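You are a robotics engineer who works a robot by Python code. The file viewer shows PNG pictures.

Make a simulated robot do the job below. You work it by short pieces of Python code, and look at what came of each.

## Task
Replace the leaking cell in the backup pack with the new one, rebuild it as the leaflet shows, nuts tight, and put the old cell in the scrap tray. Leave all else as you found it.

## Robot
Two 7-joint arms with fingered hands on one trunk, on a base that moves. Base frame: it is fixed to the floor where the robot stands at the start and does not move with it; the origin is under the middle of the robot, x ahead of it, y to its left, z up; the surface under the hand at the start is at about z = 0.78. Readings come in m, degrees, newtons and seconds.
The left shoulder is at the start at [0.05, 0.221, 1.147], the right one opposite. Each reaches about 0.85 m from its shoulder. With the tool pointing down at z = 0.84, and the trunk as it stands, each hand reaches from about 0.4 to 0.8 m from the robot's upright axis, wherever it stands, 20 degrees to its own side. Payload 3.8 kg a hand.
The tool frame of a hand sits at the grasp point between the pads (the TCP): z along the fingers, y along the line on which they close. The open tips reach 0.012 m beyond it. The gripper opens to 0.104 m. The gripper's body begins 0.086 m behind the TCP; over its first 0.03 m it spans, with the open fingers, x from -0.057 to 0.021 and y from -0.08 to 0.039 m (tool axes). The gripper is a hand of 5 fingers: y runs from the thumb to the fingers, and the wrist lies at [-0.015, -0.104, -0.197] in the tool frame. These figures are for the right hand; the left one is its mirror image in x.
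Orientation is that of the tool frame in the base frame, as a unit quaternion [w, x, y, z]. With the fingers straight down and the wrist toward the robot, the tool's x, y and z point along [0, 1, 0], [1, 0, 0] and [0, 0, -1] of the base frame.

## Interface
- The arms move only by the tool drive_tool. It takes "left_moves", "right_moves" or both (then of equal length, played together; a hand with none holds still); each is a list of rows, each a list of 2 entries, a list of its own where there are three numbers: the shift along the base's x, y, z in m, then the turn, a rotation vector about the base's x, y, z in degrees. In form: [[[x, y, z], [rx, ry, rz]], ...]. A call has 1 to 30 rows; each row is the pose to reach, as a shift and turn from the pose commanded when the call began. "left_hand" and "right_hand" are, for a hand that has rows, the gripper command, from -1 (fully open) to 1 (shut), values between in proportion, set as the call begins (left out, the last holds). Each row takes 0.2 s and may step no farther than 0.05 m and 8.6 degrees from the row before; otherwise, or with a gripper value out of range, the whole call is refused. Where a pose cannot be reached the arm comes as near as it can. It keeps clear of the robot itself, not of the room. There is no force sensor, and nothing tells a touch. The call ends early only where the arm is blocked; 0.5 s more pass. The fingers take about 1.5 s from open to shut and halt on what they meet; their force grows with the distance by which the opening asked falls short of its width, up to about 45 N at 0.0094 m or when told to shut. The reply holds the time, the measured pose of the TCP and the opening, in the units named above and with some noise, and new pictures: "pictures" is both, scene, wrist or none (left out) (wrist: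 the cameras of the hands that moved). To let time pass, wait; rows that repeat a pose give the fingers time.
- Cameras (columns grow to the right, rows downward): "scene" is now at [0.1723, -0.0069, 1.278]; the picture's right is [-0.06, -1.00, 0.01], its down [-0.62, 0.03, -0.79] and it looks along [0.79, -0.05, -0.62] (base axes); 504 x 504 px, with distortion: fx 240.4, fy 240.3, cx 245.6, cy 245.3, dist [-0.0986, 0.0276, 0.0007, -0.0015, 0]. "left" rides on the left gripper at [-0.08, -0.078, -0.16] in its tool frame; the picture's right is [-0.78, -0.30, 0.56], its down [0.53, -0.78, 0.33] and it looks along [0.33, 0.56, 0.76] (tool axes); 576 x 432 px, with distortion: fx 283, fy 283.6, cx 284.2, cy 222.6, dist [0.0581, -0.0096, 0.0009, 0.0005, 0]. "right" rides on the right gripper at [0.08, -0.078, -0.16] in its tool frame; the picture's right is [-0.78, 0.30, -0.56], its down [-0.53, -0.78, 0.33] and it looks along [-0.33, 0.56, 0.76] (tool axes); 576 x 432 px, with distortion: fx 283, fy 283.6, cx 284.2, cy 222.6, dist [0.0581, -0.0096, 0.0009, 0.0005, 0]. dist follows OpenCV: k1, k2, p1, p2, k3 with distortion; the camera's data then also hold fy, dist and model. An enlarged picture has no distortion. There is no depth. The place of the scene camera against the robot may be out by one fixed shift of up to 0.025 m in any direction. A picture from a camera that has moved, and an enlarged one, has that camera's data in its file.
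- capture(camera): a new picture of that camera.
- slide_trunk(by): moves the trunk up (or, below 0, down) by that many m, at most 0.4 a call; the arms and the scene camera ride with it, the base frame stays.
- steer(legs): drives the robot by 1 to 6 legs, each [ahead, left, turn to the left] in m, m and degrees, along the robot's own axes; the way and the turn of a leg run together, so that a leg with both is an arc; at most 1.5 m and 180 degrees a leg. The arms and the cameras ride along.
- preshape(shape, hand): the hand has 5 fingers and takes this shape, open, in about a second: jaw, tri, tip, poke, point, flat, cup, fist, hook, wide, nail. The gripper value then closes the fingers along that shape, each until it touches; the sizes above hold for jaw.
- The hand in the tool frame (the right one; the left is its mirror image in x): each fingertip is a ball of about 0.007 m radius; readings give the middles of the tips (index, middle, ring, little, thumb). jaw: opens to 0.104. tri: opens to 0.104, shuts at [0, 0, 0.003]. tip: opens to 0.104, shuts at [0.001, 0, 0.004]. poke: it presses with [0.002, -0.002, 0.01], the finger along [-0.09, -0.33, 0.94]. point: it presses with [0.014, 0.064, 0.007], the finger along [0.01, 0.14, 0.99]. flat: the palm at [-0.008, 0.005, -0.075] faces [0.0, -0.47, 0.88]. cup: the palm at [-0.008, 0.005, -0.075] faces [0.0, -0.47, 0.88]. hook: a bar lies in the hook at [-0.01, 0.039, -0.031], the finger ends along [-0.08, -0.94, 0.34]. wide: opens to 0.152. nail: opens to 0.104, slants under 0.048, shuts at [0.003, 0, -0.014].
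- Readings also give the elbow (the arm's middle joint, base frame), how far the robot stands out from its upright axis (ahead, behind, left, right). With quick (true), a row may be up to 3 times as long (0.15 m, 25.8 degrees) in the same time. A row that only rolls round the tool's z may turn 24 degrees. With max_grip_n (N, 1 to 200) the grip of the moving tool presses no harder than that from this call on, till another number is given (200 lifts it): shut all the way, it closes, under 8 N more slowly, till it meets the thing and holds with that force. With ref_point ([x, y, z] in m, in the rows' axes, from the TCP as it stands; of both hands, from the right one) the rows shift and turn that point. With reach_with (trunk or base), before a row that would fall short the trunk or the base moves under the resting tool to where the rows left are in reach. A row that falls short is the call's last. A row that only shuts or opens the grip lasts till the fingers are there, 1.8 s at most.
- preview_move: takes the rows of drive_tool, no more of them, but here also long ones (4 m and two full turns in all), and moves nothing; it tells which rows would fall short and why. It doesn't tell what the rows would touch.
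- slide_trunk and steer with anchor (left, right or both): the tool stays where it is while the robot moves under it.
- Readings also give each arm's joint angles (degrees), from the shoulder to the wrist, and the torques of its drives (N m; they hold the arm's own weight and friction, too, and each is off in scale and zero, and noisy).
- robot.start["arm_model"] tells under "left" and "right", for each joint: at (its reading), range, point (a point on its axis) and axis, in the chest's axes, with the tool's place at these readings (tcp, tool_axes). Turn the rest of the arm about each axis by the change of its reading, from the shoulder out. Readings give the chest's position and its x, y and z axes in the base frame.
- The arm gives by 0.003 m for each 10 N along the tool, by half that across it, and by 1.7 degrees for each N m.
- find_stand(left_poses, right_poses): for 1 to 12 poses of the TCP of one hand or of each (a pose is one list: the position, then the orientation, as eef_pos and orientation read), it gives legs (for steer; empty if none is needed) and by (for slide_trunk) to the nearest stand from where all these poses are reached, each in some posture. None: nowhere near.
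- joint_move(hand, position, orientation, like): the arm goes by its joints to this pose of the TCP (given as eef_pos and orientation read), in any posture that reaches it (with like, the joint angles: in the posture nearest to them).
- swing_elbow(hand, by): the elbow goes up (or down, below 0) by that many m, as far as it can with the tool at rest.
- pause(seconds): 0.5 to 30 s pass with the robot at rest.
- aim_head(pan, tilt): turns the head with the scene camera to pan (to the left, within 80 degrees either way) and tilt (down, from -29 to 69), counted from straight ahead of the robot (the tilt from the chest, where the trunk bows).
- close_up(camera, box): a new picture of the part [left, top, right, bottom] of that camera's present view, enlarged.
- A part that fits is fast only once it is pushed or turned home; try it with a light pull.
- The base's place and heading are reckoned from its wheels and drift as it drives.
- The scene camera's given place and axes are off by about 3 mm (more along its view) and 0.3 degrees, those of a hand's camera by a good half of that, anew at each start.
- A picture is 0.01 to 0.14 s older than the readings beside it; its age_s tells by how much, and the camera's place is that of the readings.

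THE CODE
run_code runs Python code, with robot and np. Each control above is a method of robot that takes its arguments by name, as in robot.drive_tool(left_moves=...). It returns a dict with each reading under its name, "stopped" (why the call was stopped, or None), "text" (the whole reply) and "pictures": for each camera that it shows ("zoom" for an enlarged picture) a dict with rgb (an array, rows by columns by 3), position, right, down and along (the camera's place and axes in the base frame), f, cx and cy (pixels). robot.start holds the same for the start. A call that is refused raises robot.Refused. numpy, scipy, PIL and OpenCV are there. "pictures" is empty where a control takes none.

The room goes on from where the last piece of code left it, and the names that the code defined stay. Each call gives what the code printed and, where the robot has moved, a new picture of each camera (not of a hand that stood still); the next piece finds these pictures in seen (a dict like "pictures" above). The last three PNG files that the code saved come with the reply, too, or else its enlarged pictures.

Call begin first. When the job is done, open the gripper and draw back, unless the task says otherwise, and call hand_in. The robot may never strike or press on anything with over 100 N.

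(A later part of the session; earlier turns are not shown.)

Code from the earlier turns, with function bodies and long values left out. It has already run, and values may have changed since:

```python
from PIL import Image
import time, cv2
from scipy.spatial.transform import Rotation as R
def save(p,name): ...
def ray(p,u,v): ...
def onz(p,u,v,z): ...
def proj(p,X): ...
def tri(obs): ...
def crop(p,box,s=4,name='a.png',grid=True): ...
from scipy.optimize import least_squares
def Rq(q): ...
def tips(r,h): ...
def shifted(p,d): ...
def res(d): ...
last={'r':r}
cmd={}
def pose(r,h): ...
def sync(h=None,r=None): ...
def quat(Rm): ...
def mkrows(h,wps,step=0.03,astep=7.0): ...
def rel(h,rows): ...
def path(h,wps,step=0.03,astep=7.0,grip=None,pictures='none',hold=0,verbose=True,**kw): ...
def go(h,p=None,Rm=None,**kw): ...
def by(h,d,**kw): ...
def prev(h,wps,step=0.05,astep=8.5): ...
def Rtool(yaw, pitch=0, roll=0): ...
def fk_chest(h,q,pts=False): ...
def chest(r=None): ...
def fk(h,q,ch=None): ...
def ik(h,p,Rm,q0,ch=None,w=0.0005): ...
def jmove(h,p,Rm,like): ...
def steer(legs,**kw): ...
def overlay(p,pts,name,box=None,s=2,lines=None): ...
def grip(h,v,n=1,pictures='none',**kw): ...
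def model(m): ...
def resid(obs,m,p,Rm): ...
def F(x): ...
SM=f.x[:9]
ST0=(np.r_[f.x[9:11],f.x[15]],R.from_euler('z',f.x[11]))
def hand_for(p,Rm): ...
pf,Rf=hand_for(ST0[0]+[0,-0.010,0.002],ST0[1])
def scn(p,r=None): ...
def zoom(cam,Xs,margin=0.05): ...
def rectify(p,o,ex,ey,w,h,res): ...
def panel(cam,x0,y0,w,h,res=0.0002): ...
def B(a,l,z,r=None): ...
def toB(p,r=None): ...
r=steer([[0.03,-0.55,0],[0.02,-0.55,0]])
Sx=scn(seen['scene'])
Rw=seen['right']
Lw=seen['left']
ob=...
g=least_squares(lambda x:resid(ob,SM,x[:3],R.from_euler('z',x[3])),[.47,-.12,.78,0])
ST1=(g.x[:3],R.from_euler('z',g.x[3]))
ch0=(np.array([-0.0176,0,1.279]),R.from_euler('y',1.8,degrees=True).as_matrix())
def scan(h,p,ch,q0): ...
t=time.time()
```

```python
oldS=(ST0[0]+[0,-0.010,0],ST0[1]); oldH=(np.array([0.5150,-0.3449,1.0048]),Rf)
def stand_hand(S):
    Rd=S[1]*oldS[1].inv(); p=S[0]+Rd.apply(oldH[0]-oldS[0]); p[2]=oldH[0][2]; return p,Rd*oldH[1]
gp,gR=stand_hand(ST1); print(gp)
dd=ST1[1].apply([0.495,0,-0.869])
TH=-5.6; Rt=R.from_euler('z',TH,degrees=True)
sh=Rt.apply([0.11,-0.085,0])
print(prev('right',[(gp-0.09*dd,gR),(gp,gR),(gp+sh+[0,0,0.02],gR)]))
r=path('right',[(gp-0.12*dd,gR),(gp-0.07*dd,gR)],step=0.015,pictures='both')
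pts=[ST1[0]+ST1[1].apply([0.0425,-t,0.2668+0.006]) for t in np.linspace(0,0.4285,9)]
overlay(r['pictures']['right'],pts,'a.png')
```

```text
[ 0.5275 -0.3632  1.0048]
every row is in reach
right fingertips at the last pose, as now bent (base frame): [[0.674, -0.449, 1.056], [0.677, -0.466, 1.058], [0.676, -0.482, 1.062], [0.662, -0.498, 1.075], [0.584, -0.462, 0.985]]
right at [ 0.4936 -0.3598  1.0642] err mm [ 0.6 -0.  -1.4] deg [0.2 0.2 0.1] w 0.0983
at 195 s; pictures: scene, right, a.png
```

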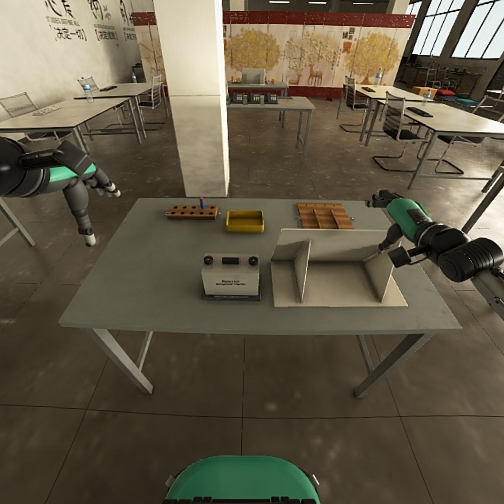

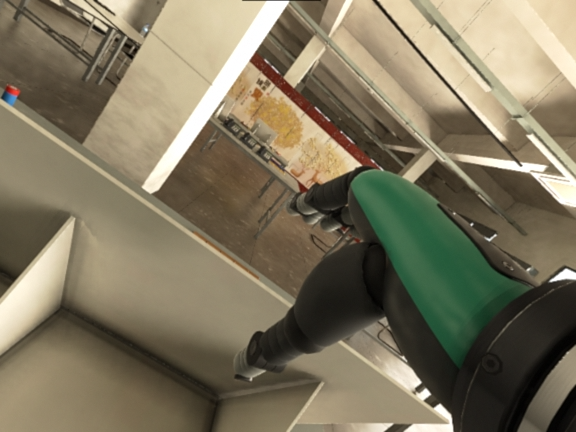

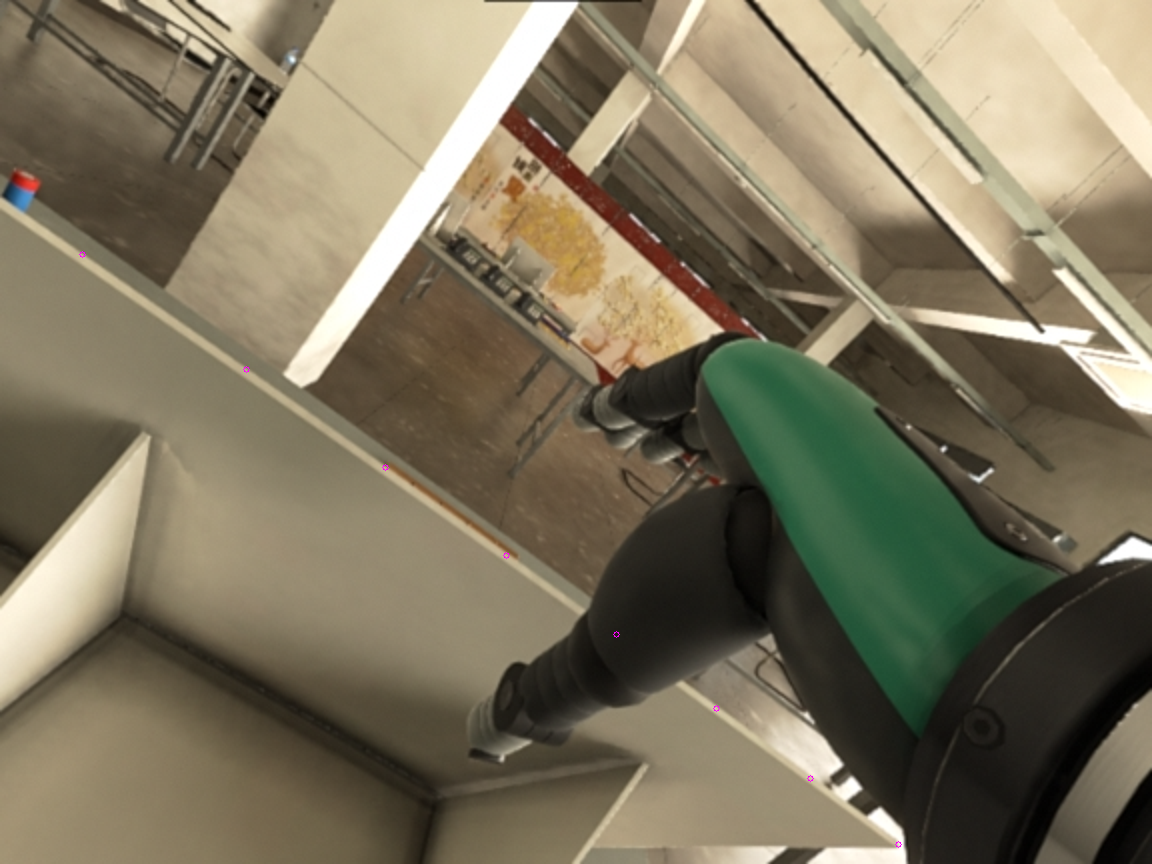

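```python
r=go('right',gp,gR,step=0.01)
r=grip('right',0.5); r=grip('right',1,n=2)
r=by('right',[0,0,0.02],step=0.004,pictures='both')
crop(r['pictures']['scene'],(190,180,470,340),4,'a.png')
```

```text
right at [ 0.5271 -0.3618  1.0031] err mm [-0.4  1.4 -1.7] deg [0.2 0.2 0.1] w 0.0983
right grip 0.5 w 0.0244 None
right grip 1 w 0.0001 None
right at [ 0.5266 -0.3638  1.024 ] err mm [-0.9 -0.6 -0.8] deg [ 0.1  0.1 -0.2] w 0.0001
at 203 s; pictures: scene, right, a.png
```

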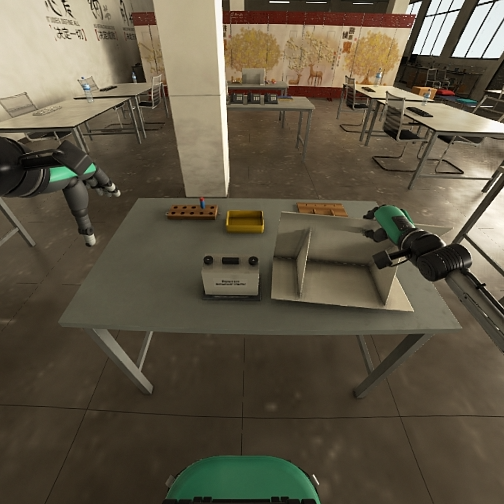

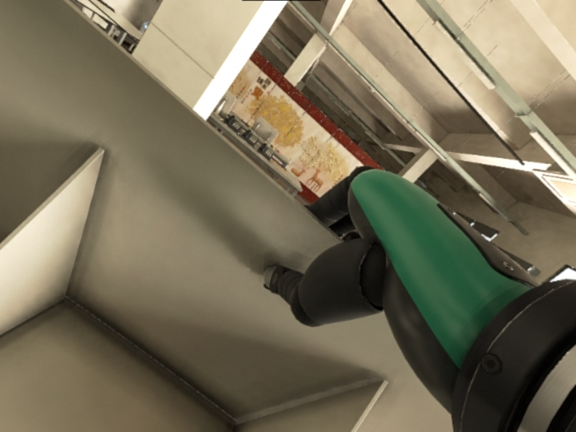

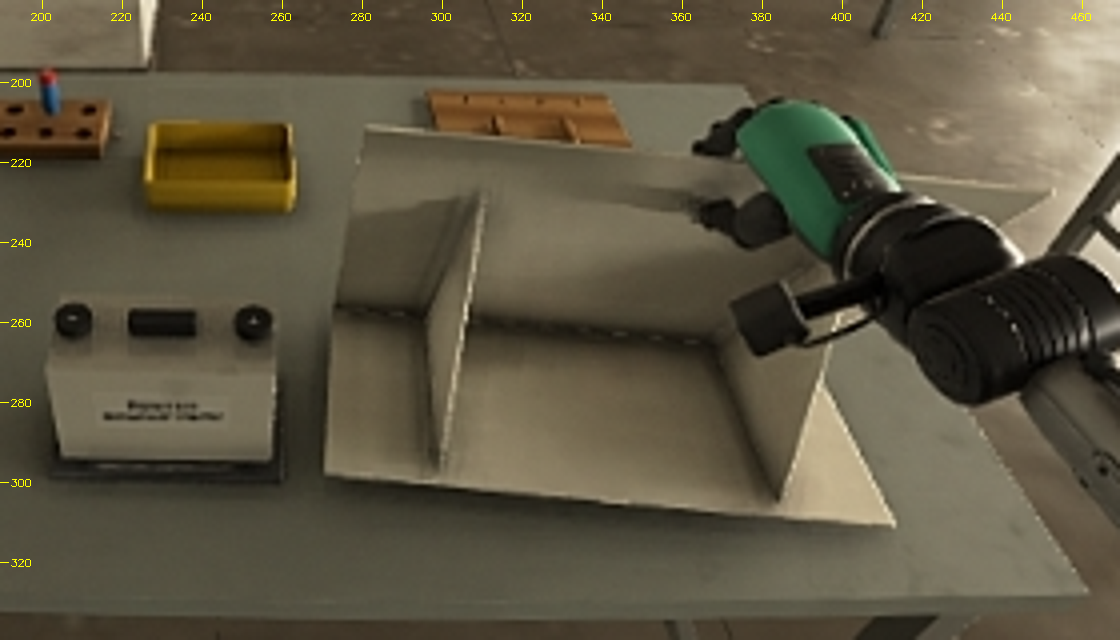

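```python
A6=scn(r['pictures']['scene']); Rw6=r['pictures']['right']
obs=[(A6,'backL',270.7,298),(A6,'frontL',272.5,256.5),(A6,'backR',413,311),(A6,'topL',280.7,211.5),(A6,'topR',453,227.5),(A6,'ribLb',299.5,296.5),(A6,'ribRb',384.5,304.5),(A6,'ribLt',310.5,228.5),(Rw6,'ribLt',102,149),(Rw6,'ribRt',387,381)]
g=least_squares(lambda x:resid(obs,SM,x[:3],R.from_rotvec(x[3:])),[.47,-.13,.8,0,0,0]); print(g.x,np.round(g.fun,1)); Sp,SR=g.x[:3],R.from_rotvec(g.x[3:]); print(SR.as_euler('ZYX',degrees=True))
hp,hR=cmd['right']
for k,v in model(SM).items(): print(k,Sp+SR.apply(v))
tgt=ST1[0]+sh; tgt[2]=0.777
pf2,Rf2=hand_for(tgt,ST1[1]); print(pf2)
wp=[(hp+[0,-0.01,0.015],None),(pf2-0.5*sh+[0,0,0.03],Rf2),(pf2+[0,0,0.025],Rf2)]
print(prev('right',wp))
r=path('right',wp,step=0.008,astep=2,pictures='both')
crop(r['pictures']['scene'],(190,170,470,340),4,'a.png')
```

```text
[ 0.489  -0.123   0.8149  0.0264  0.083  -0.1839] [-0.6 -0.4 -1.3 -0.8  1.1 -1.8 -0.3 -1.7  1.8 -2.5 -0.1  0.4  0.7 -0.8 -0.  -1.4 -0.6  0.4 -1.1  1.4]
[-10.4966   4.8672   1.0676]
backL [ 0.489  -0.123   0.8149]
backR [ 0.4103 -0.5441  0.8069]
frontL [ 0.6789 -0.1582  0.7984]
topL [ 0.552  -0.1397  1.0771]
topR [ 0.4733 -0.5608  1.0691]
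ribLb [ 0.4856 -0.2104  0.8122]
ribRb [ 0.4382 -0.4638  0.8074]
ribLt [ 0.561  -0.2283  1.0128]
ribRt [ 0.5136 -0.4817  1.008 ]
[ 0.632  -0.4618  0.9973]
every row is in reach
right fingertips at the last pose, as now bent (base frame): [[0.638, -0.455, 1.022], [0.637, -0.471, 1.022], [0.635, -0.488, 1.024], [0.629, -0.504, 1.034], [0.628, -0.461, 1.016]]
right at [ 0.6316 -0.4623  1.0205] err mm [-0.4 -0.5 -1.8] deg [0.1 0.2 0.1] w 0.0001
at 207 s; pictures: scene, right, a.png
```

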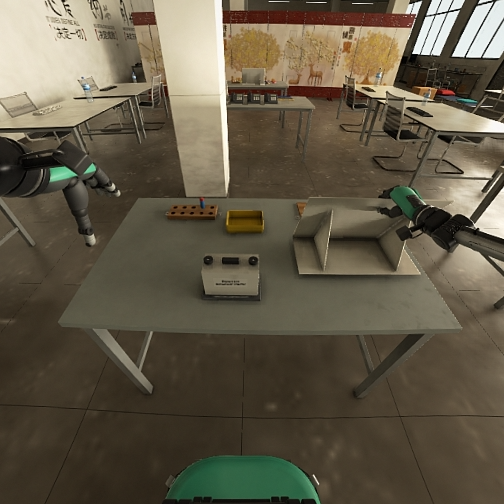

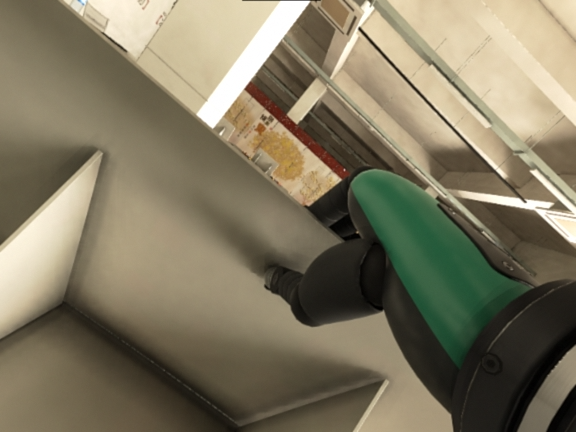

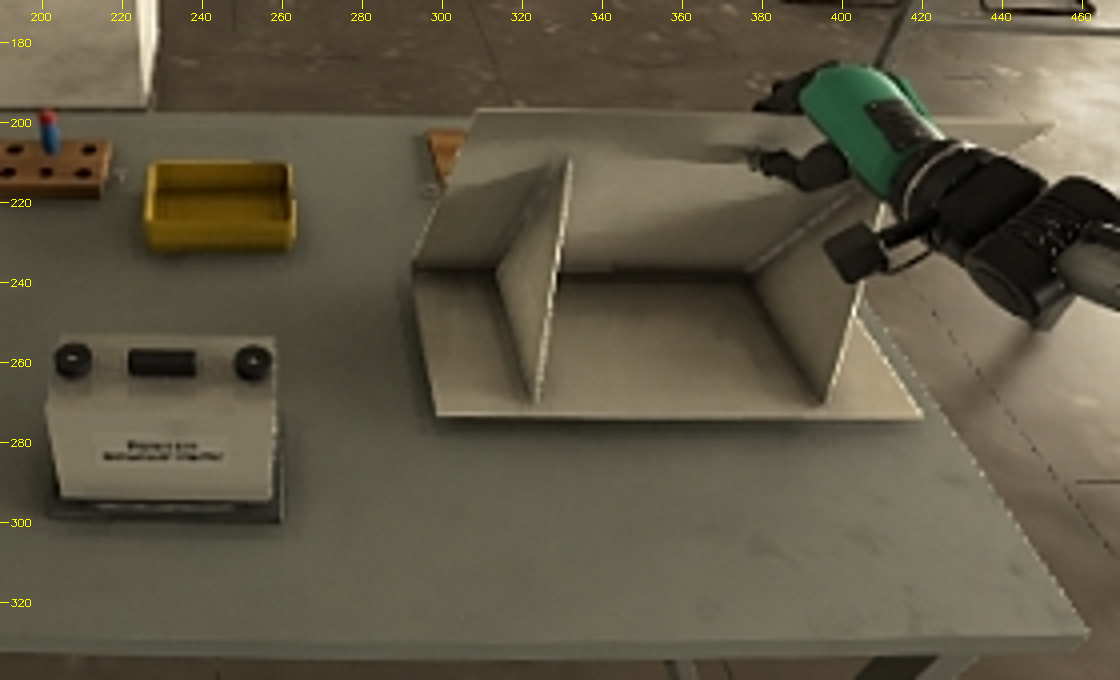

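```python
def err(h,r=None):
    r=r or last['r']; return pose(r,h)[0]-cmd[h][0]
for k in range(8):
    r=by('right',[0,0,-0.012 if k==0 else -0.003],step=0.003); print(r['right_joint torques'])
    if err('right')[2]>0.002: break
r=grip('right',0.6); r=grip('right',-0.8)
park_hand=(cmd['right'][0].copy(),cmd['right'][1])
r=path('right',[(cmd['right'][0]-0.07*dd,None),(cmd['right'][0]-0.07*dd+[-0.04,0,0.08],None),(np.array([0.45,-0.33,1.15]),Rtool(0,15))],step=0.015,pictures='both')
```

```text
right at [ 0.6327 -0.4636  1.0082] err mm [ 0.7 -1.8 -2.1] deg [0.1 0.2 0.1] w 0.0001
[19.93, 3.88, 10.3, -0.34, 0.5, 1.09, 0.02]
right at [ 0.6308 -0.4637  1.0058] err mm [-1.2 -1.9 -1.5] deg [ 0.1  0.2 -0.1] w 0.0001
[19.82, 4.35, 9.97, -0.66, 0.45, 1.09, -0.05]
right at [ 0.6313 -0.4632  1.0044] err mm [-0.7 -1.4  0.1] deg [ 0.3  0.1 -0.1] w 0.0001
[19.12, 4.12, 9.29, -0.48, 0.36, 0.97, -0.01]
right at [ 0.6323 -0.4622  1.0005] err mm [ 0.3 -0.4 -0.8] deg [0.2 0.1 0.1] w 0.0001
[18.97, 4.06, 9.39, -0.59, 0.4, 0.96, -0.1]
right at [ 0.632  -0.4622  1.0002] err mm [ 0.  -0.4  1.9] deg [ 0.2 -0.2 -0. ] w 0.0001
[15.52, 3.86, 7.1, -0.41, 0.02, 0.47, -0.05]
right at [ 0.6312 -0.4625  1.0002] err mm [-0.8 -0.7  4.9] deg [ 0.2 -0.4 -0.1] w 0.0001
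[11.8, 3.59, 4.54, 0.02, -0.23, -0.13, -0.11]
right grip 0.6 w 0.0189 None
right grip -0.8 w 0.0943 None
right at [ 0.4513 -0.329   1.1498] err mm [ 1.3  1.  -0.2] deg [ 0.3 -0.  -0.1] w 0.0943
at 219 s; pictures: scene, right
```

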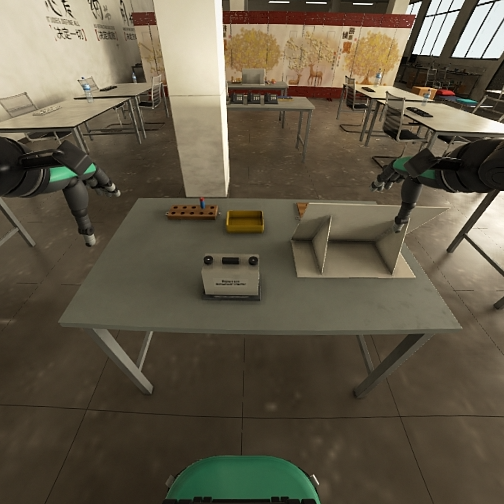

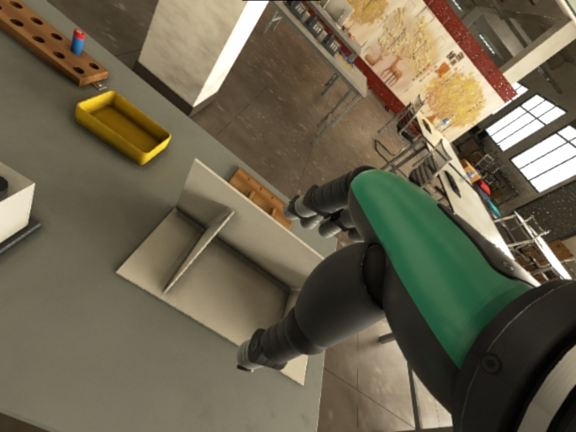

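```python
r=steer([[0.12,-0.041,-1.3]])
print(r['chest position'],r['left_eef_pos'],r['right_eef_pos'])
t=time.time(); cs=[robot.capture(camera='left') for i in range(10)]; print(time.time()-t, cs[0].keys())
print(cs[0]['text'])
P=np.array([c['pictures']['left']['position'] for c in cs]); print(P.mean(0),P.std(0))
A_=np.array([c['pictures']['left']['along'] for c in cs]); print(A_.std(0))
t=time.time(); cs=[robot.pause(seconds=0.5) for i in range(8)]; print(time.time()-t)
print(np.array([c['left_eef_pos'] for c in cs]).std(0),np.array([c['left_orientation'] for c in cs]).std(0),np.array([c['left_joint angles'] for c in cs]).std(0),np.array([c['left_joint torques'] for c in cs]).std(0),np.array([c['chest position'] for c in cs]).std(0))
```

```text
base [0.0604, -0.0501, -6.0] None
[0.0464, -0.0474, 1.2795] [0.5657, 0.1472, 1.1588] [0.5601, -0.3932, 1.1465]
7.69143533706665 dict_keys(['stopped', 'text', 'taken', 'pictures'])
taken
[0.4489 0.08   1.3012] [0. 0. 0.]
[0. 0. 0.]
3.7135236263275146
[0.0001 0.     0.    ] [0. 0. 0. 0.] [0. 0. 0. 0. 0. 0. 0.] [0.0716 0.0613 0.0751 0.1122 0.0136 0.0176 0.0097] [0.0001 0.     0.    ]
at 225 s; pictures: scene, right, left
```

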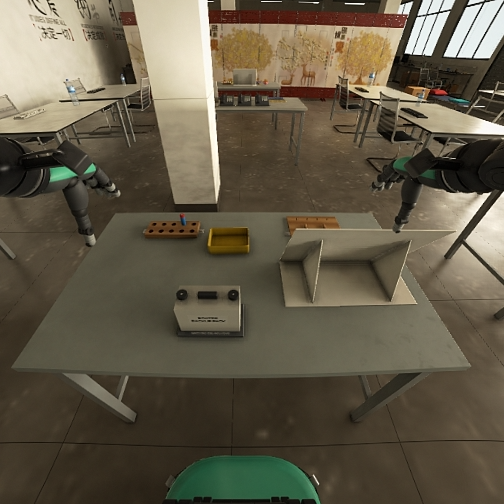

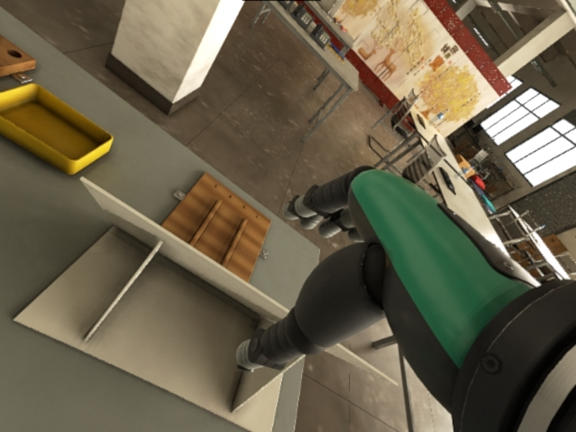

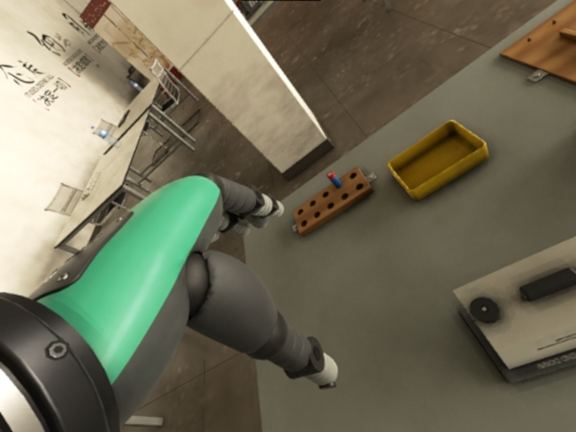

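```python
nutL=np.array([0.578,0.052,0.903]); nutR=np.array([0.565,-0.080,0.903])
PC=(nutL+nutR)/2
r=path('left',[(np.array([0.56,0.08,1.02]),Rtool(TH,0))],pictures='both'); print(r['left_joint angles'],r['chest position'])
def zoomat(cam,X,f=6.0,base=None):
    p=base or robot.capture(camera=cam)['pictures'][cam]
    pp=scn(p) if cam=='scene' else p
    c=proj(pp,np.array(X)).mean(0); Hh,W=p['rgb'].shape[:2]; w,h=W/f,Hh/f
    x0=np.clip(c[0]-w/2,0,W-w); y0=np.clip(c[1]-h/2,0,Hh-h)
    z=robot.close_up(camera=cam,box=[int(round(x0)),int(round(y0)),int(round(x0)+w),int(round(y0)+h)])['pictures']['zoom']
    return scn(z) if cam=='scene' else z
def tile(ims,name,cols=2):
    ims=[i['rgb'] if isinstance(i,dict) else i for i in ims]
    h=max(i.shape[0] for i in ims); w=max(i.shape[1] for i in ims); rows=(len(ims)+cols-1)//cols
    a=np.zeros((h*rows,w*cols,3),np.uint8)
    for k,i in enumerate(ims): a[(k//cols)*h:(k//cols)*h+i.shape[0],(k%cols)*w:(k%cols)*w+i.shape[1]]=i
    Image.fromarray(a).save(name)
b=r['pictures']['left']
zs=[zoomat('left',nutL,base=b),zoomat('left',nutR,base=b)]
tile(zs,'a.png'); print({k:v for k,v in zs[0].items() if k!='rgb'},{k:v for k,v in b.items() if k!='rgb'})
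```

```text
left at [0.5581 0.0811 1.0215] err mm [-1.9  1.1  1.5] deg [-0.2  0.1  0. ] w 0.1036
[35.4, 45.9, -36.4, 120.2, 32.9, -86.7, 46.4] [0.0428, -0.0475, 1.2797]
{'position': array([0.4733, 0.0106, 1.1821]), 'right': array([-0.3706, -0.745 , -0.5546]), 'down': array([-0.722 ,  0.6067, -0.3326]), 'along': array([ 0.5842,  0.2771, -0.7628]), 'f': 1722.9, 'cx': -222.7, 'cy': -38.3, 'age_s': 0.026} {'position': array([0.4733, 0.0106, 1.1821]), 'right': array([-0.3706, -0.745 , -0.5546]), 'down': array([-0.722 ,  0.6067, -0.3326]), 'along': array([ 0.5842,  0.2771, -0.7628]), 'f': 283.0, 'cx': 284.2, 'cy': 222.6, 'fy': 283.6, 'dist': array([ 0.0581, -0.0096,  0.0009,  0.0005,  0.    ]), 'model': 'radial', 'age_s': 0.026}
at 227 s; pictures: scene, left, a.png
```

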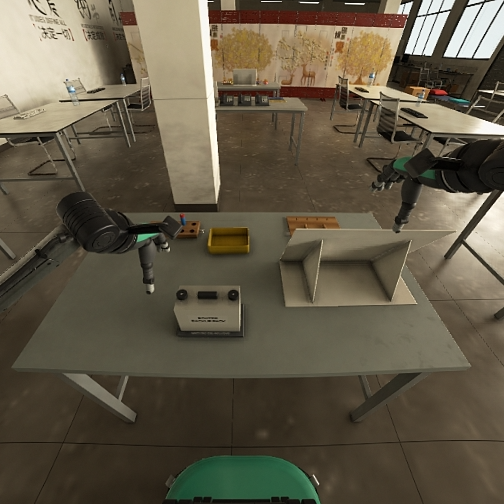

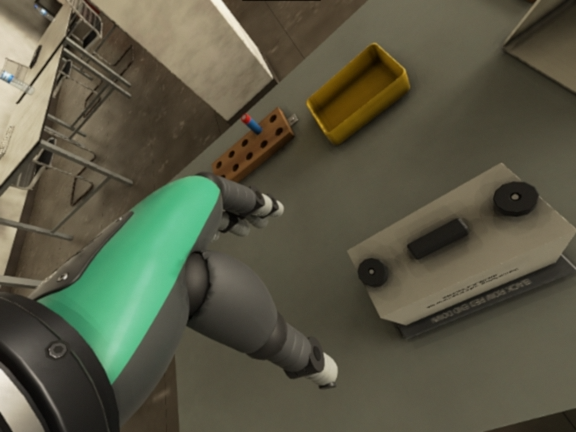

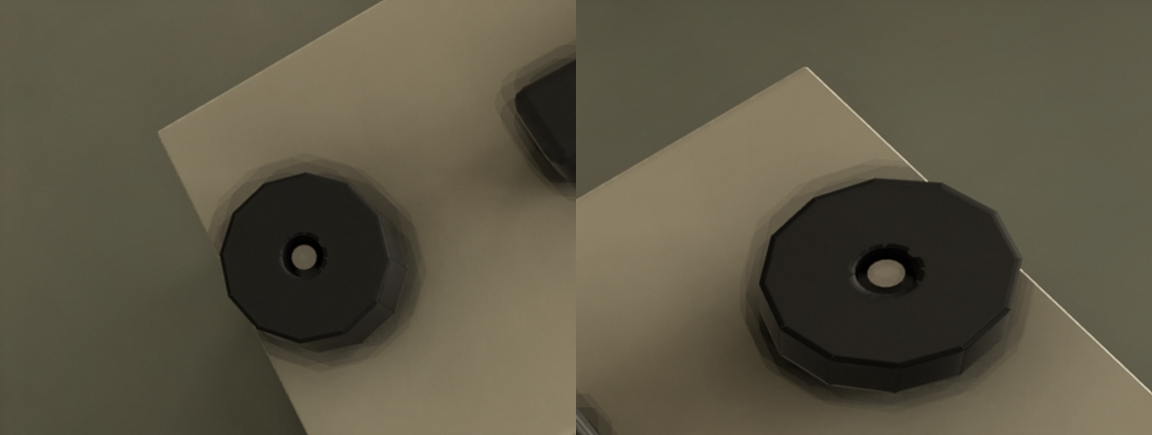

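```python
def dot(z,X):
    g=cv2.GaussianBlur(z['rgb'].astype(np.float32).mean(2),(0,0),1.2)
    c=proj(z,X)[0]; dist=(np.array(X)-z['position'])@z['along']; s=z['f']/dist/1000 # px per mm
    dark=(g<np.percentile(g,3)+28).astype(np.uint8)
    n,lab,stt,cen=cv2.connectedComponentsWithStats(1-dark,connectivity=4)
    best=None
    for i in range(1,n):
        a=stt[i,4]/s/s
        if 5<a<30 and np.linalg.norm(cen[i]-c)<12*s and (best is None or a>best[0]): best=(a,i)
    if best is None: return None
    m=lab==best[1]; pk=np.percentile(g[m],80); m2=m&(g>(pk+np.percentile(g,3))/2)
    ys,xs=np.nonzero(m2); return xs.mean(),ys.mean(),len(xs)/s/s
def strip(p): return {k:v for k,v in p.items() if k!='rgb'}
CAL={'left':[],'right':[]}
def calview(h,p,Rm,marks):
    r=go(h,p,Rm,pictures='wrist',verbose=False,hold=1); b=r['pictures'][h]; out=[]
    for nm,X in marks.items():
        c=proj(b,X)[0]
        if not(15<c[0]<561 and 15<c[1]<417): continue
        z=zoomat(h,X,base=b); dd_=dot(z,X)
        if dd_: out.append((nm,strip(z),dd_))
    CAL[h].append(dict(cmd=(cmd[h][0].copy(),cmd[h][1]),meas=pose(r,h),q=np.array(r[h+'_joint angles']),ch=chest(r),obs=out))
    print(np.round(err(h)*1000,1),[(o[0],np.round(o[2],1)) for o in out],np.round(r[h+'_joint angles']))
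marks=dict(L=nutL,R=nutR)
t=time.time()
for X,yaw,pit,dz in [(nutL,0,0,0.06),(nutL,25,0,0.05),(nutL,45,0,0.06),(nutL,10,15,0.1),(nutL,-25,0,0.05),(nutL,-50,0,0.06),(nutL,-75,0,0.05),(PC,-75,10,0.11),(nutR,-70,0,0.05),(nutR,-45,0,0.06),(nutR,-20,0,0.05),(nutR,10,0,0.06),(PC,10,0,0.05),(PC,-20,20,0.06),(PC+[-0.04,0.02,0],-30,10,0.13),(PC+[0.02,0.05,0],-10,0,0.12)]:
    calview('left',X+[0,0,dz],Rtool(TH+yaw,pit),marks)
print(time.time()-t)
```

```text
[-0.6  1.4  2.6] [('R', array([317.1, 273.9,  14.9]))] [ 34.  40. -42. 112.  25. -81.  47.]
[-0.8  1.1  1.6] [('R', array([395.1, 305.9,  17.3]))] [ 35.  32. -45. 108.  11. -96.  68.]
[-2.2  1.4  3.1] [('L', array([259.7, 279. ,  10. ])), ('R', array([389.6, 307.5,  18.2]))] [  37.   23.  -44.  103.    3. -109.   81.]
[-2.  -0.1  1.7] [('L', array([286.1, 256.1,  10.3])), ('R', array([410.2, 266.5,  15.8]))] [ 33.  42. -47. 122.   6. -84.  64.]
[-1.   1.1  0.7] [('R', array([313.8, 237.2,  12.3]))] [ 39.  49. -48. 108.  46. -63.  23.]
[-1.   2.   1.4] [('R', array([328.1, 208.8,  10.6]))] [ 44.  49. -48. 101.  69. -60. -12.]
[-0.5  0.   2.6] [('R', array([317.5, 199.7,   9.2]))] [ 48.  44. -48.  88.  86. -69. -47.]
[-1.5  1.2  2. ] [('L', array([325.1, 239.1,  13.6])), ('R', array([318.3, 207.3,  10.3]))] [ 49.  41. -46.  94.  89. -65. -41.]
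[-1.2  1.7  1.1] [] [ 52.  30. -57.  89.  71. -64. -26.]
[-0.4  1.3  2. ] [('R', array([317.8, 244.1,   7.5]))] [ 50.  32. -57.  99.  50. -64.   9.]
[-2.   1.6  2.1] [('L', array([302.9, 294.6,  10.9]))] [ 46.  28. -58. 103.  29. -74.  40.]
[-2.1  1.   1.4] [] [ 46.  19. -58. 101.  13. -94.  66.]
[-1.6  1.4  1.4] [('R', array([293.3, 286. ,  13. ]))] [ 42.  30. -54. 107.  16. -89.  64.]
[-1.5  1.4  2.7] [('L', array([295.9, 245.2,  10.4])), ('R', array([307.5, 235.8,  10.9]))] [ 35.  48. -56. 117.  12. -51.  51.]
[-1.9  0.4  1.8] [('R', array([301. , 234.2,  11.1]))] [ 46.  56. -54. 126.  44. -60.  34.]
[-1.3  0.2  1.9] [('L', array([306.3, 260.6,   9.9])), ('R', array([319.6, 262.7,  14. ]))] [ 54.  46. -55. 111.  43. -76.  44.]
57.2822699546814
at 249 s; pictures: scene, left, 224_zoom.png, 226_zoom.png, 227_zoom.png
```

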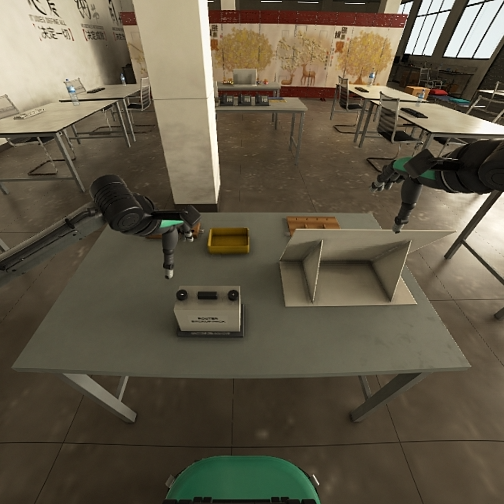

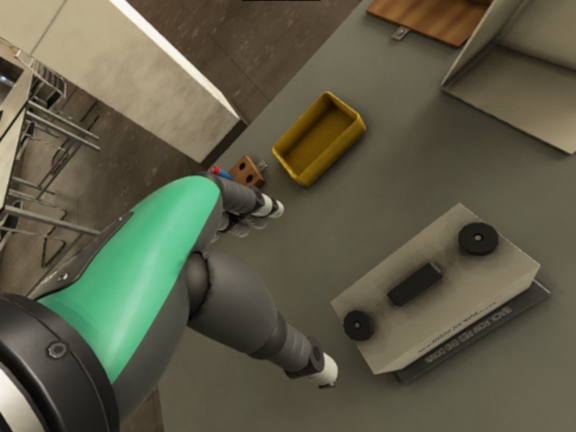

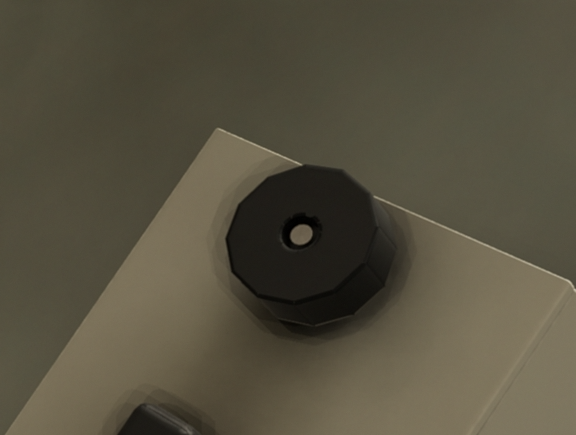

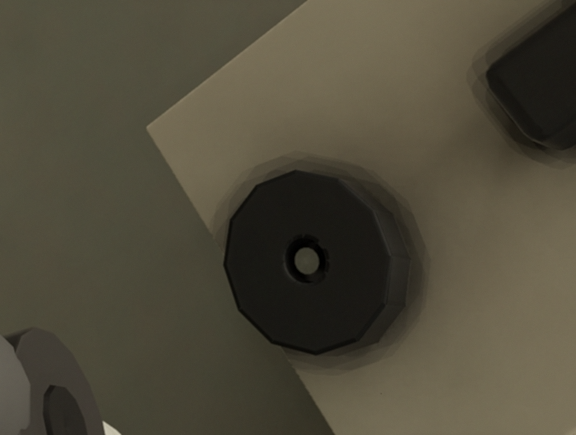

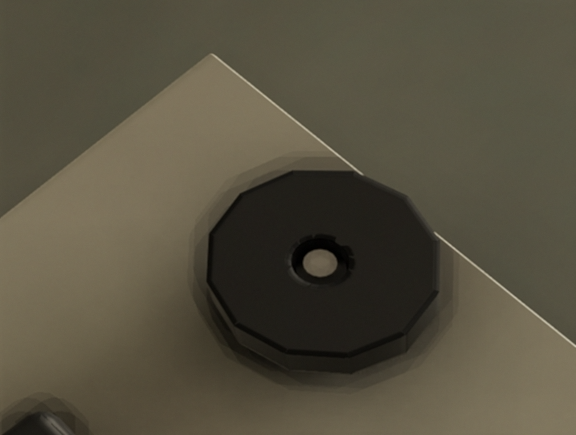

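```python
def dot(z,X):
    g=cv2.GaussianBlur(z['rgb'].astype(np.float32).mean(2),(0,0),1.2)
    c=proj(z,X)[0]; dist=(np.array(X)-z['position'])@z['along']; s=z['f']/dist/1000
    Hh,W=g.shape; yy,xx=np.mgrid[:Hh,:W]; near=np.hypot(xx-c[0],yy-c[1])<9*s
    lev=np.median(g[near])
    n,lab,stt,cen=cv2.connectedComponentsWithStats((g>lev+9).astype(np.uint8),connectivity=4)
    best=None
    for i in range(1,n):
        a=stt[i,4]/s/s
        if 4<a<30 and np.linalg.norm(cen[i]-c)<10*s and (best is None or a>best[0]): best=(a,i)
    if best is None: return None
    m=lab==best[1]; pk=np.percentile(g[m],60); m2=cv2.dilate(m.astype(np.uint8),np.ones((5,5)))>0; m2&=(g>(pk+np.percentile(g[near],3))/2)
    ys,xs=np.nonzero(m2); return xs.mean(),ys.mean(),len(xs)/s/s
e=np.mean([c['meas'][0]-c['cmd'][0] for c in CAL['left']],0); ea=np.mean([(c['meas'][1]*c['cmd'][1].inv()).as_rotvec() for c in CAL['left']],0)
print(e,np.degrees(ea),np.degrees(np.std([(c['meas'][1]*c['cmd'][1].inv()).as_rotvec() for c in CAL['left']],0)))
cmd['left']=(cmd['left'][0]+e,R.from_rotvec(ea)*cmd['left'][1])
CAL['left']=[]
nutL=np.array([0.576,0.050,0.903]); nutR=np.array([0.563,-0.082,0.903]); marks=dict(L=nutL,R=nutR)
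for X,yaw,pit,dz in [(nutL,0,0,0.06),(nutL,25,0,0.03),(nutL,50,0,0.05),(nutL,10,20,0.1),(nutL,-25,0,0.03),(nutL,-50,0,0.06),(nutL,-75,0,0.03),(PC,-75,10,0.11),(nutR,-70,0,0.03),(nutR,-45,0,0.06),(nutR,-20,0,0.03),(nutR,10,0,0.06),(nutR,35,0,0.03),(PC,10,0,0.05),(PC,-20,25,0.06),(PC+[-0.04,0.02,0],-30,10,0.13),(PC+[0.02,0.05,0],-10,0,0.12),(PC+[-0.08,0.05,0],-20,0,0.05)]:
    calview('left',X+[0,0,dz],Rtool(TH+yaw,pit),marks)
```

```text
[-0.0013  0.0011  0.0019] [-0.1287  0.0388 -0.0696] [0.1286 0.1054 0.1166]
[-0.2  0.   0.6] [('L', array([281.3, 248.2,  12.2])), ('R', array([283. , 264.7,  14.8]))] [ 46.  47. -58. 112.  31. -76.  57.]
[-1.5 -0.5  0.3] [('L', array([262.7, 265.9,  11.5])), ('R', array([381.8, 290.6,  17.7]))] [ 45.  38. -60. 107.  19. -90.  80.]
[-0.9  0.5 -1.7] [('L', array([246.7, 256.3,  11.4])), ('R', array([317.6, 292.2,  18.6]))] [  46.   28.  -57.  100.   14. -110.   96.]
[-0.7  0.2 -1.3] [('L', array([270.4, 252.8,  12. ])), ('R', array([443.4, 264.6,  16.1]))] [ 46.  49. -65. 123.   5. -82.  78.]
[-0.5  1.4 -0.3] [('L', array([293.6, 250.1,  11.7])), ('R', array([301.2, 246.5,  12.4]))] [ 54.  54. -69. 107.  47. -53.  32.]
[0.3 0.2 0.2] [('L', array([306.8, 228.2,  12.4])), ('R', array([310.5, 222. ,  11.2]))] [ 60.  55. -70. 101.  77. -50.  -9.]
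[ 0.3  0.6 -0.9] [('L', array([307.3, 208.5,  11.6])), ('R', array([304.5, 207.5,  10.1]))] [ 58.  49. -68.  87.  96. -58. -48.]
[-0.2 -0.4 -1.2] [('L', array([313.9, 253. ,  14.9])), ('R', array([312.2, 218.4,  11.7]))] [ 62.  47. -64.  93. 100. -55. -42.]
[-0.2  0.8 -0.7] [('R', array([308.1, 235.2,  12. ]))] [ 62.  33. -74.  87.  80. -53. -24.]
[-0.3 -0.9  0.5] [('R', array([297.2, 256.4,  12.4]))] [ 64.  36. -76.  99.  57. -55.  18.]
[ 0.1 -0.4 -0.2] [('L', array([275. , 330.2,  10.7])), ('R', array([279. , 268.7,  11.6]))] [ 59.  32. -77. 101.  34. -65.  52.]
[-0.7  0.6  0.5] [('R', array([259.8, 271.4,  11.7]))] [ 60.  24. -74. 100.  25. -90.  79.]
[ 0.3 -0.3 -1.2] [('R', array([239.9, 264.4,  10.6]))] [  56.   14.  -73.   89.   18. -102.   97.]
[-0.5  1.   1.2] [('R', array([264.2, 272.4,  13.5]))] [ 57.  36. -72. 106.  26. -85.  76.]
[ 0.2 -0.5 -1.2] [('L', array([264.5, 240.3,  10.3])), ('R', array([272.3, 238.2,  10.7]))] [ 50.  54. -76. 118.   1. -46.  71.]
[-1.  -1.3 -0.5] [('R', array([294.7, 233.8,  12.1]))] [ 69.  61. -79. 126.  46. -52.  44.]
[ 0.8  0.4 -0.4] [('L', array([291.7, 253.7,  13.4])), ('R', array([293.2, 255.5,  15.2]))] [ 72.  51. -77. 110.  49. -68.  53.]
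[-0.2 -1.1 -0.2] [('L', array([289.1, 229.1,   9.9])), ('R', array([289.4, 237.8,  10.4]))] [ 62.  61. -83. 126.  37. -60.  57.]
at 274 s; pictures: scene, left, 277_zoom.png, 279_zoom.png, 280_zoom.png
```

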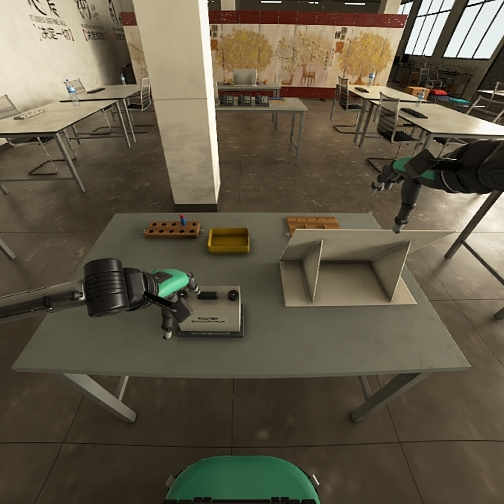

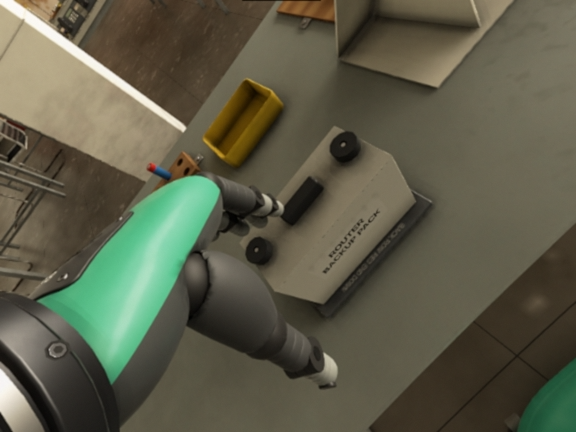

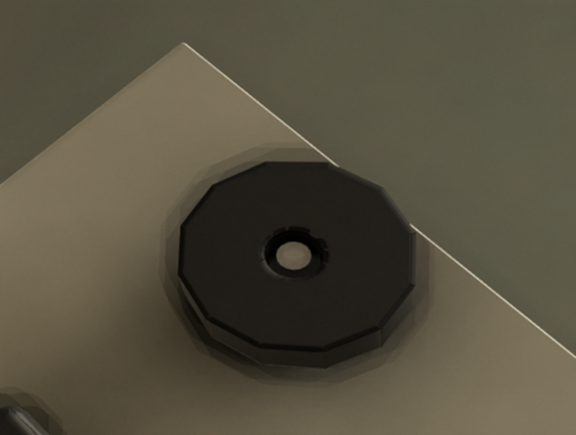

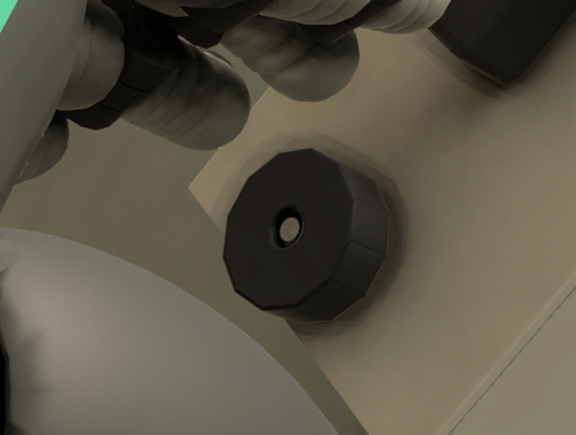

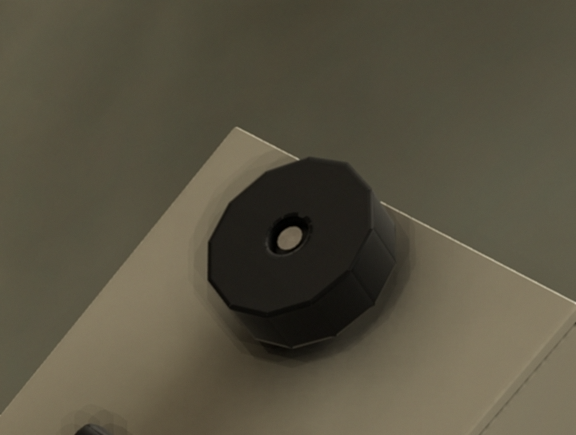

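```python
def nominal_mount(h):
    Ps=[];Rs=[]
    for c in CAL[h]:
        for nm,z,d_ in c['obs']:
            p,Rm=c['meas']; Ps.append(Rm.inv().apply(z['position']-p)); Rs.append((Rm.inv()*R.from_matrix(np.array([z['right'],z['down'],z['along']]).T)).as_quat())
    print('mount',np.mean(Ps,0),np.std(Ps,0)); return np.mean(Ps,0),R.from_quat(Rs).mean()
def camfrom(z,p,Rm,mount):
    q=dict(z); q['position']=p+Rm.apply(mount[0]); M=(Rm*mount[1]).as_matrix(); q['right'],q['down'],q['along']=M[:,0],M[:,1],M[:,2]; return q
def fitcal(h,src,fixed=None):
    m0=nominal_mount(h)
    def F(x):
        mt=(m0[0]+x[:3],m0[1]*R.from_rotvec(x[3:6])); out=[]
        for c in CAL[h]:
            p,Rm=src(c)
            for nm,z,d_ in c['obs']:
                X=x[6:9] if nm=='L' else x[9:12]; cam=camfrom(z,p,Rm,mt)
                out+=list((proj(cam,X)[0]-d_[:2])*((X-cam['position'])@cam['along'])/z['f']*1000)
        return np.r_[out,x[:3]*1000/2*0.3,np.degrees(x[3:6])/0.2*0.3]
    f=least_squares(F,np.r_[np.zeros(6),nutL,nutR],x_scale=0.001,loss='soft_l1')
    print('dmount mm',f.x[:3]*1000,'deg',np.degrees(f.x[3:6]),'L',f.x[6:9],'R',f.x[9:],'rms mm',np.sqrt(np.mean(f.fun[:-6]**2)),np.abs(f.fun).max())
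    return (m0[0]+f.x[:3],m0[1]*R.from_rotvec(f.x[3:6])),f
def srcfk(h):
    def s(c):
        p,Ro,_=fk(h,c['q'],c['ch']); return p,R.from_matrix(Ro)
    return s
for nm,s in dict(meas=lambda c:c['meas'],cmd=lambda c:c['cmd'],fk=srcfk('left')).items():
    print(nm); mt,f=fitcal('left',s)
```

```text
meas
mount [-0.0799 -0.0776 -0.1608] [0.0008 0.0005 0.0008]
dmount mm [-2.1979  0.3278 -0.6154] deg [-0.1931  0.0672  0.0242] L [0.5707 0.0505 0.9056] R [ 0.5577 -0.079   0.9055] rms mm 0.461868488281129 1.148741310662483
cmd
mount [-0.0799 -0.0776 -0.1608] [0.0008 0.0005 0.0008]
dmount mm [-0.8454 -1.8289 -1.0382] deg [ 0.3754 -0.0148 -0.0733] L [0.5712 0.0507 0.907 ] R [ 0.5574 -0.0786  0.9079] rms mm 0.5205609693865813 1.3898738320120028
fk
mount [-0.0799 -0.0776 -0.1608] [0.0008 0.0005 0.0008]
dmount mm [-1.4097 -1.009  -3.9366] deg [0.2007 0.0502 0.0918] L [0.5712 0.0512 0.9093] R [ 0.5575 -0.0785  0.9097] rms mm 0.6700925102218532 1.6639898621471152
at 274 s; pictures: none, as the robot has not moved
```

```python
NOM={'left':nominal_mount('left')}
def campose_to_tool(z,mt):
    Rc=R.from_matrix(np.array([z['right'],z['down'],z['along']]).T); Rm=Rc*mt[1].inv(); return np.array(z['position']),Rm
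def fuse(h,cm,meas,z=None,wc=1.0):
    Rs=[cm[1],meas[1]]; w=[wc,1]
    if z is not None:
        pc,Rc=campose_to_tool(z,NOM[h]); Rs.append(Rc); w.append(1)
    Rm=R.from_quat([x.as_quat() for x in Rs]).mean(weights=w)
    ps=[cm[0],meas[0]]+([pc-Rm.apply(NOM[h][0])] if z is not None else [])
    return np.average(ps,axis=0,weights=w),Rm
for wc in (0.001,1,2):
    mt,f=fitcal('left',lambda c:fuse('left',c['cmd'],c['meas'],c['obs'][0][1] if c['obs'] else None,wc))
LPARK=(np.array([0.56,0.33,1.03]),Rtool(TH,0))
r=path('left',[(cmd['left'][0]+[0,0,0.06],None),LPARK])
r=path('right',[(cmd['right'][0]+[0,0,0.02],None),(np.array([0.47,-0.2,1.15]),Rtool(TH+10,10)),(np.array([0.53,-0.1,1.02]),Rtool(TH+20,0))],pictures='both'); print(r['right_joint angles'],r['right_elbow'])
```

```text
mount [-0.0799 -0.0776 -0.1608] [0.0008 0.0005 0.0008]
mount [-0.0799 -0.0776 -0.1608] [0.0008 0.0005 0.0008]
dmount mm [-1.9912  0.4013 -1.0317] deg [-0.1978 -0.006   0.002 ] L [0.5705 0.0506 0.907 ] R [ 0.5576 -0.0785  0.9067] rms mm 0.3180453295278202 0.7797919704895991
mount [-0.0799 -0.0776 -0.1608] [0.0008 0.0005 0.0008]
dmount mm [-1.5556 -0.3417 -1.0339] deg [-0.0126 -0.014  -0.0316] L [0.5707 0.0507 0.9069] R [ 0.5576 -0.0785  0.907 ] rms mm 0.2737557709857673 0.711072181789584
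mount [-0.0799 -0.0776 -0.1608] [0.0008 0.0005 0.0008]
dmount mm [-1.3673 -0.7105 -1.0338] deg [ 0.0803 -0.0167 -0.0438] L [0.5708 0.0507 0.9069] R [ 0.5575 -0.0785  0.9072] rms mm 0.3174101276710866 0.7947181457629702
left at [0.5597 0.33   1.0309] err mm [-0.3 -0.   0.9] deg [0.  0.  0.1] w 0.1037
right at [ 0.5293 -0.0989  1.0245] err mm [-0.7  1.1  4.5] deg [-0.1 -0.2 -0.1] w 0.0943
[85.1, 35.0, -92.6, 111.8, 49.3, -67.5, 64.6] [0.2968, -0.4394, 1.2474]
at 281 s; pictures: scene, right, left
```

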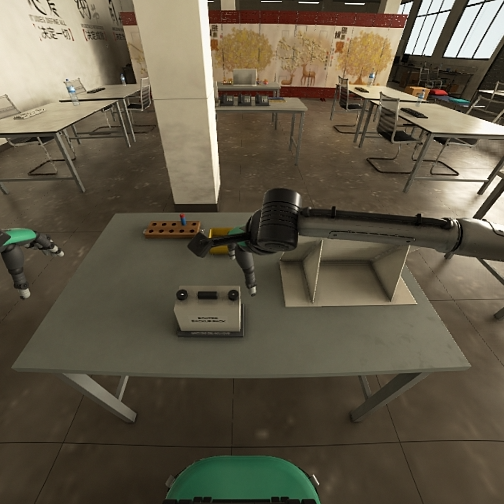

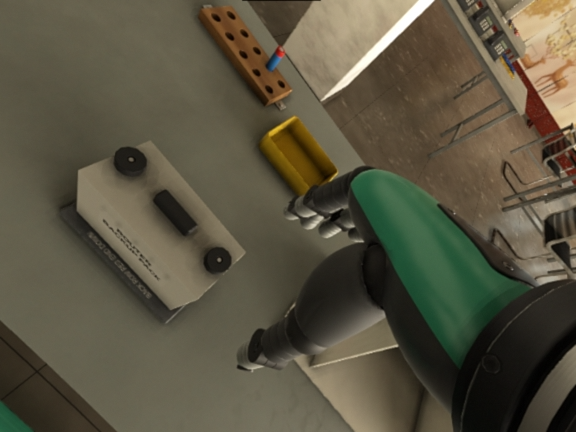

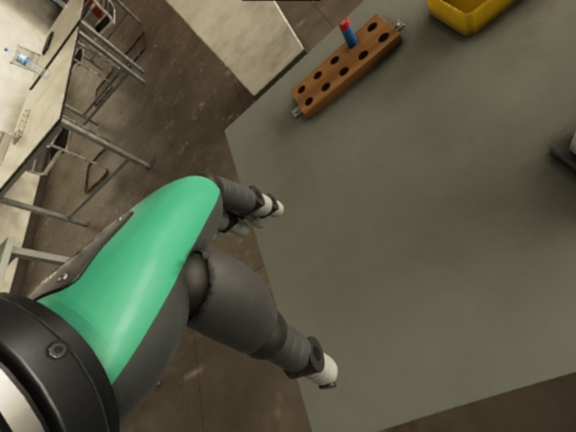

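```python
MT={}
MT['left'],f=fitcal('left',lambda c:fuse('left',c['cmd'],c['meas'],c['obs'][0][1] if c['obs'] else None,1)); nutL=f.x[6:9].copy(); nutR=f.x[9:].copy(); PC=(nutL+nutR)/2; marks=dict(L=nutL,R=nutR)
cmd['right']=(cmd['right'][0]+[0,0,0.004],cmd['right'][1])
for X,yaw,pit,dz in [(nutR,20,0,0.06),(nutR,45,0,0.03),(nutR,65,0,0.05),(nutR,0,0,0.03),(nutR,-25,0,0.05),(nutR,-45,0,0.04),(PC,-20,15,0.1),(PC,10,0,0.04),(PC,40,0,0.06),(PC,65,10,0.1),(nutL,60,0,0.04),(nutL,30,0,0.04),(nutL,5,10,0.05),(PC+[-0.05,-0.04,0],20,25,0.05),(PC+[-0.08,-0.06,0],30,0,0.05),(PC+[-0.04,-0.06,0],20,10,0.13)]:
    calview('right',X+[0,0,dz],Rtool(TH+yaw,pit),marks)
e=np.mean([c['meas'][0]-c['cmd'][0] for c in CAL['right']],0); ea=np.mean([(c['meas'][1]*c['cmd'][1].inv()).as_rotvec() for c in CAL['right']],0); print(e,np.degrees(ea))
for c in CAL['right']: c['cmd']=(c['cmd'][0]+e,R.from_rotvec(ea)*c['cmd'][1])
cmd['right']=(cmd['right'][0]+e,R.from_rotvec(ea)*cmd['right'][1])
NOM['right']=nominal_mount('right')
MT['right'],f=fitcal('right',lambda c:fuse('right',c['cmd'],c['meas'],c['obs'][0][1] if c['obs'] else None,1))
tile([np.zeros((4,4,3),np.uint8)],'a.png')
```

```text
mount [-0.0799 -0.0776 -0.1608] [0.0008 0.0005 0.0008]
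dmount mm [-1.5556 -0.3417 -1.0339] deg [-0.0126 -0.014  -0.0316] L [0.5707 0.0507 0.9069] R [ 0.5576 -0.0785  0.907 ] rms mm 0.2737557709857673 0.711072181789584
[-2.7  3.6 -2.2] [('L', array([305.7, 193.9,  12. ])), ('R', array([298.2, 184.7,  11.4]))] [ 79.  28. -95. 100.  44. -62.  65.]
[-1.4  1.2 -1.5] [('L', array([274.6, 290.1,  33.2])), ('R', array([302.5, 197.1,  11. ]))] [ 79.  30. -99.  95.  59. -43.  31.]
[-0.8  1.2 -1.1] [('L', array([303.5, 204.5,   9.4])), ('R', array([300.2, 191.2,  11.2]))] [ 82.  30. -98.  90.  86. -40.  -7.]
[-2.6  0.6 -2.3] [('L', array([321.1, 205.2,  13. ])), ('R', array([300. , 195.3,  10.7]))] [ 77.  22. -98.  97.  37. -73.  87.]
[-1.9  1.1 -1. ] [('L', array([233.7, 173.5,  15.2])), ('R', array([305.2, 184.9,  11.1]))] [ 76.  14. -94.  91.  39. -92. 105.]
[-0.7  0.6 -0.8] [('L', array([198.2, 162.9,  16.5])), ('R', array([296.1, 192.9,  10.9]))] [  73.    6.  -90.   80.   39. -103.  118.]
[-1.1  1.3 -1.2] [('L', array([310.3, 183.5,  13.1])), ('R', array([293. , 188.3,  11. ]))] [ 82.   1. -98.  88.  31. -99. 108.]
[-0.8  0.1 -1.2] [('L', array([309.5, 190.5,  11.6]))] [ 79.  13. -98.  90.  40. -68.  80.]
[-0.7  1.1 -0.7] [('L', array([295.3, 200.4,  11.1]))] [ 84.  19. -99.  91.  56. -49.  44.]
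[-1.3  2.3 -0.7] [('L', array([310.1, 200.8,  10.4])), ('R', array([318.8, 222.2,  13. ]))] [ 84.  27. -96.  92.  82. -33.   1.]
[-0.9  1.8 -0.3] [('L', array([308.8, 200.6,  11.1]))] [  83.    8. -101.   74.   77.  -39.   12.]
[-1.3  1.5  1.6] [('L', array([288.6, 187.5,  11.1]))] [  83.    4. -103.   79.   51.  -52.   61.]
[-1.5  1.4 -1.4] [('L', array([299.5, 183.7,  10.6])), ('R', array([289.9, 181.7,   9.9]))] [  82.   -1. -105.   82.   33.  -73.   95.]
[-1.2  2.5 -0.9] [('L', array([300.4, 205.1,   8.4])), ('R', array([298.9, 199.8,   8.4]))] [  86.   27. -118.  117.    1.  -67.  106.]
[-0.2  1.4 -1.4] [('L', array([299.6, 207.2,   9.4])), ('R', array([297.1, 206.1,   9.5]))] [ 100.   28. -119.  115.   44.  -49.   80.]
[-2.1  0.9 -2.2] [('L', array([306.1, 203.7,  11.5])), ('R', array([306. , 200.5,  11.4]))] [ 106.   29. -115.  118.   41.  -58.   90.]
[-0.0013  0.0014 -0.0011] [ 0.0282 -0.1163  0.0892]
mount [ 0.0796 -0.0772 -0.1598] [0.0009 0.0009 0.001 ]
mount [ 0.0796 -0.0772 -0.1598] [0.0009 0.0009 0.001 ]
dmount mm [ 1.5992 -3.4931 -1.74  ] deg [-0.3796  0.0413  0.1007] L [0.5709 0.0505 0.9065] R [ 0.5576 -0.079   0.9067] rms mm 1.555067649223412 10.96591291352403
at 303 s; pictures: scene, right
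```

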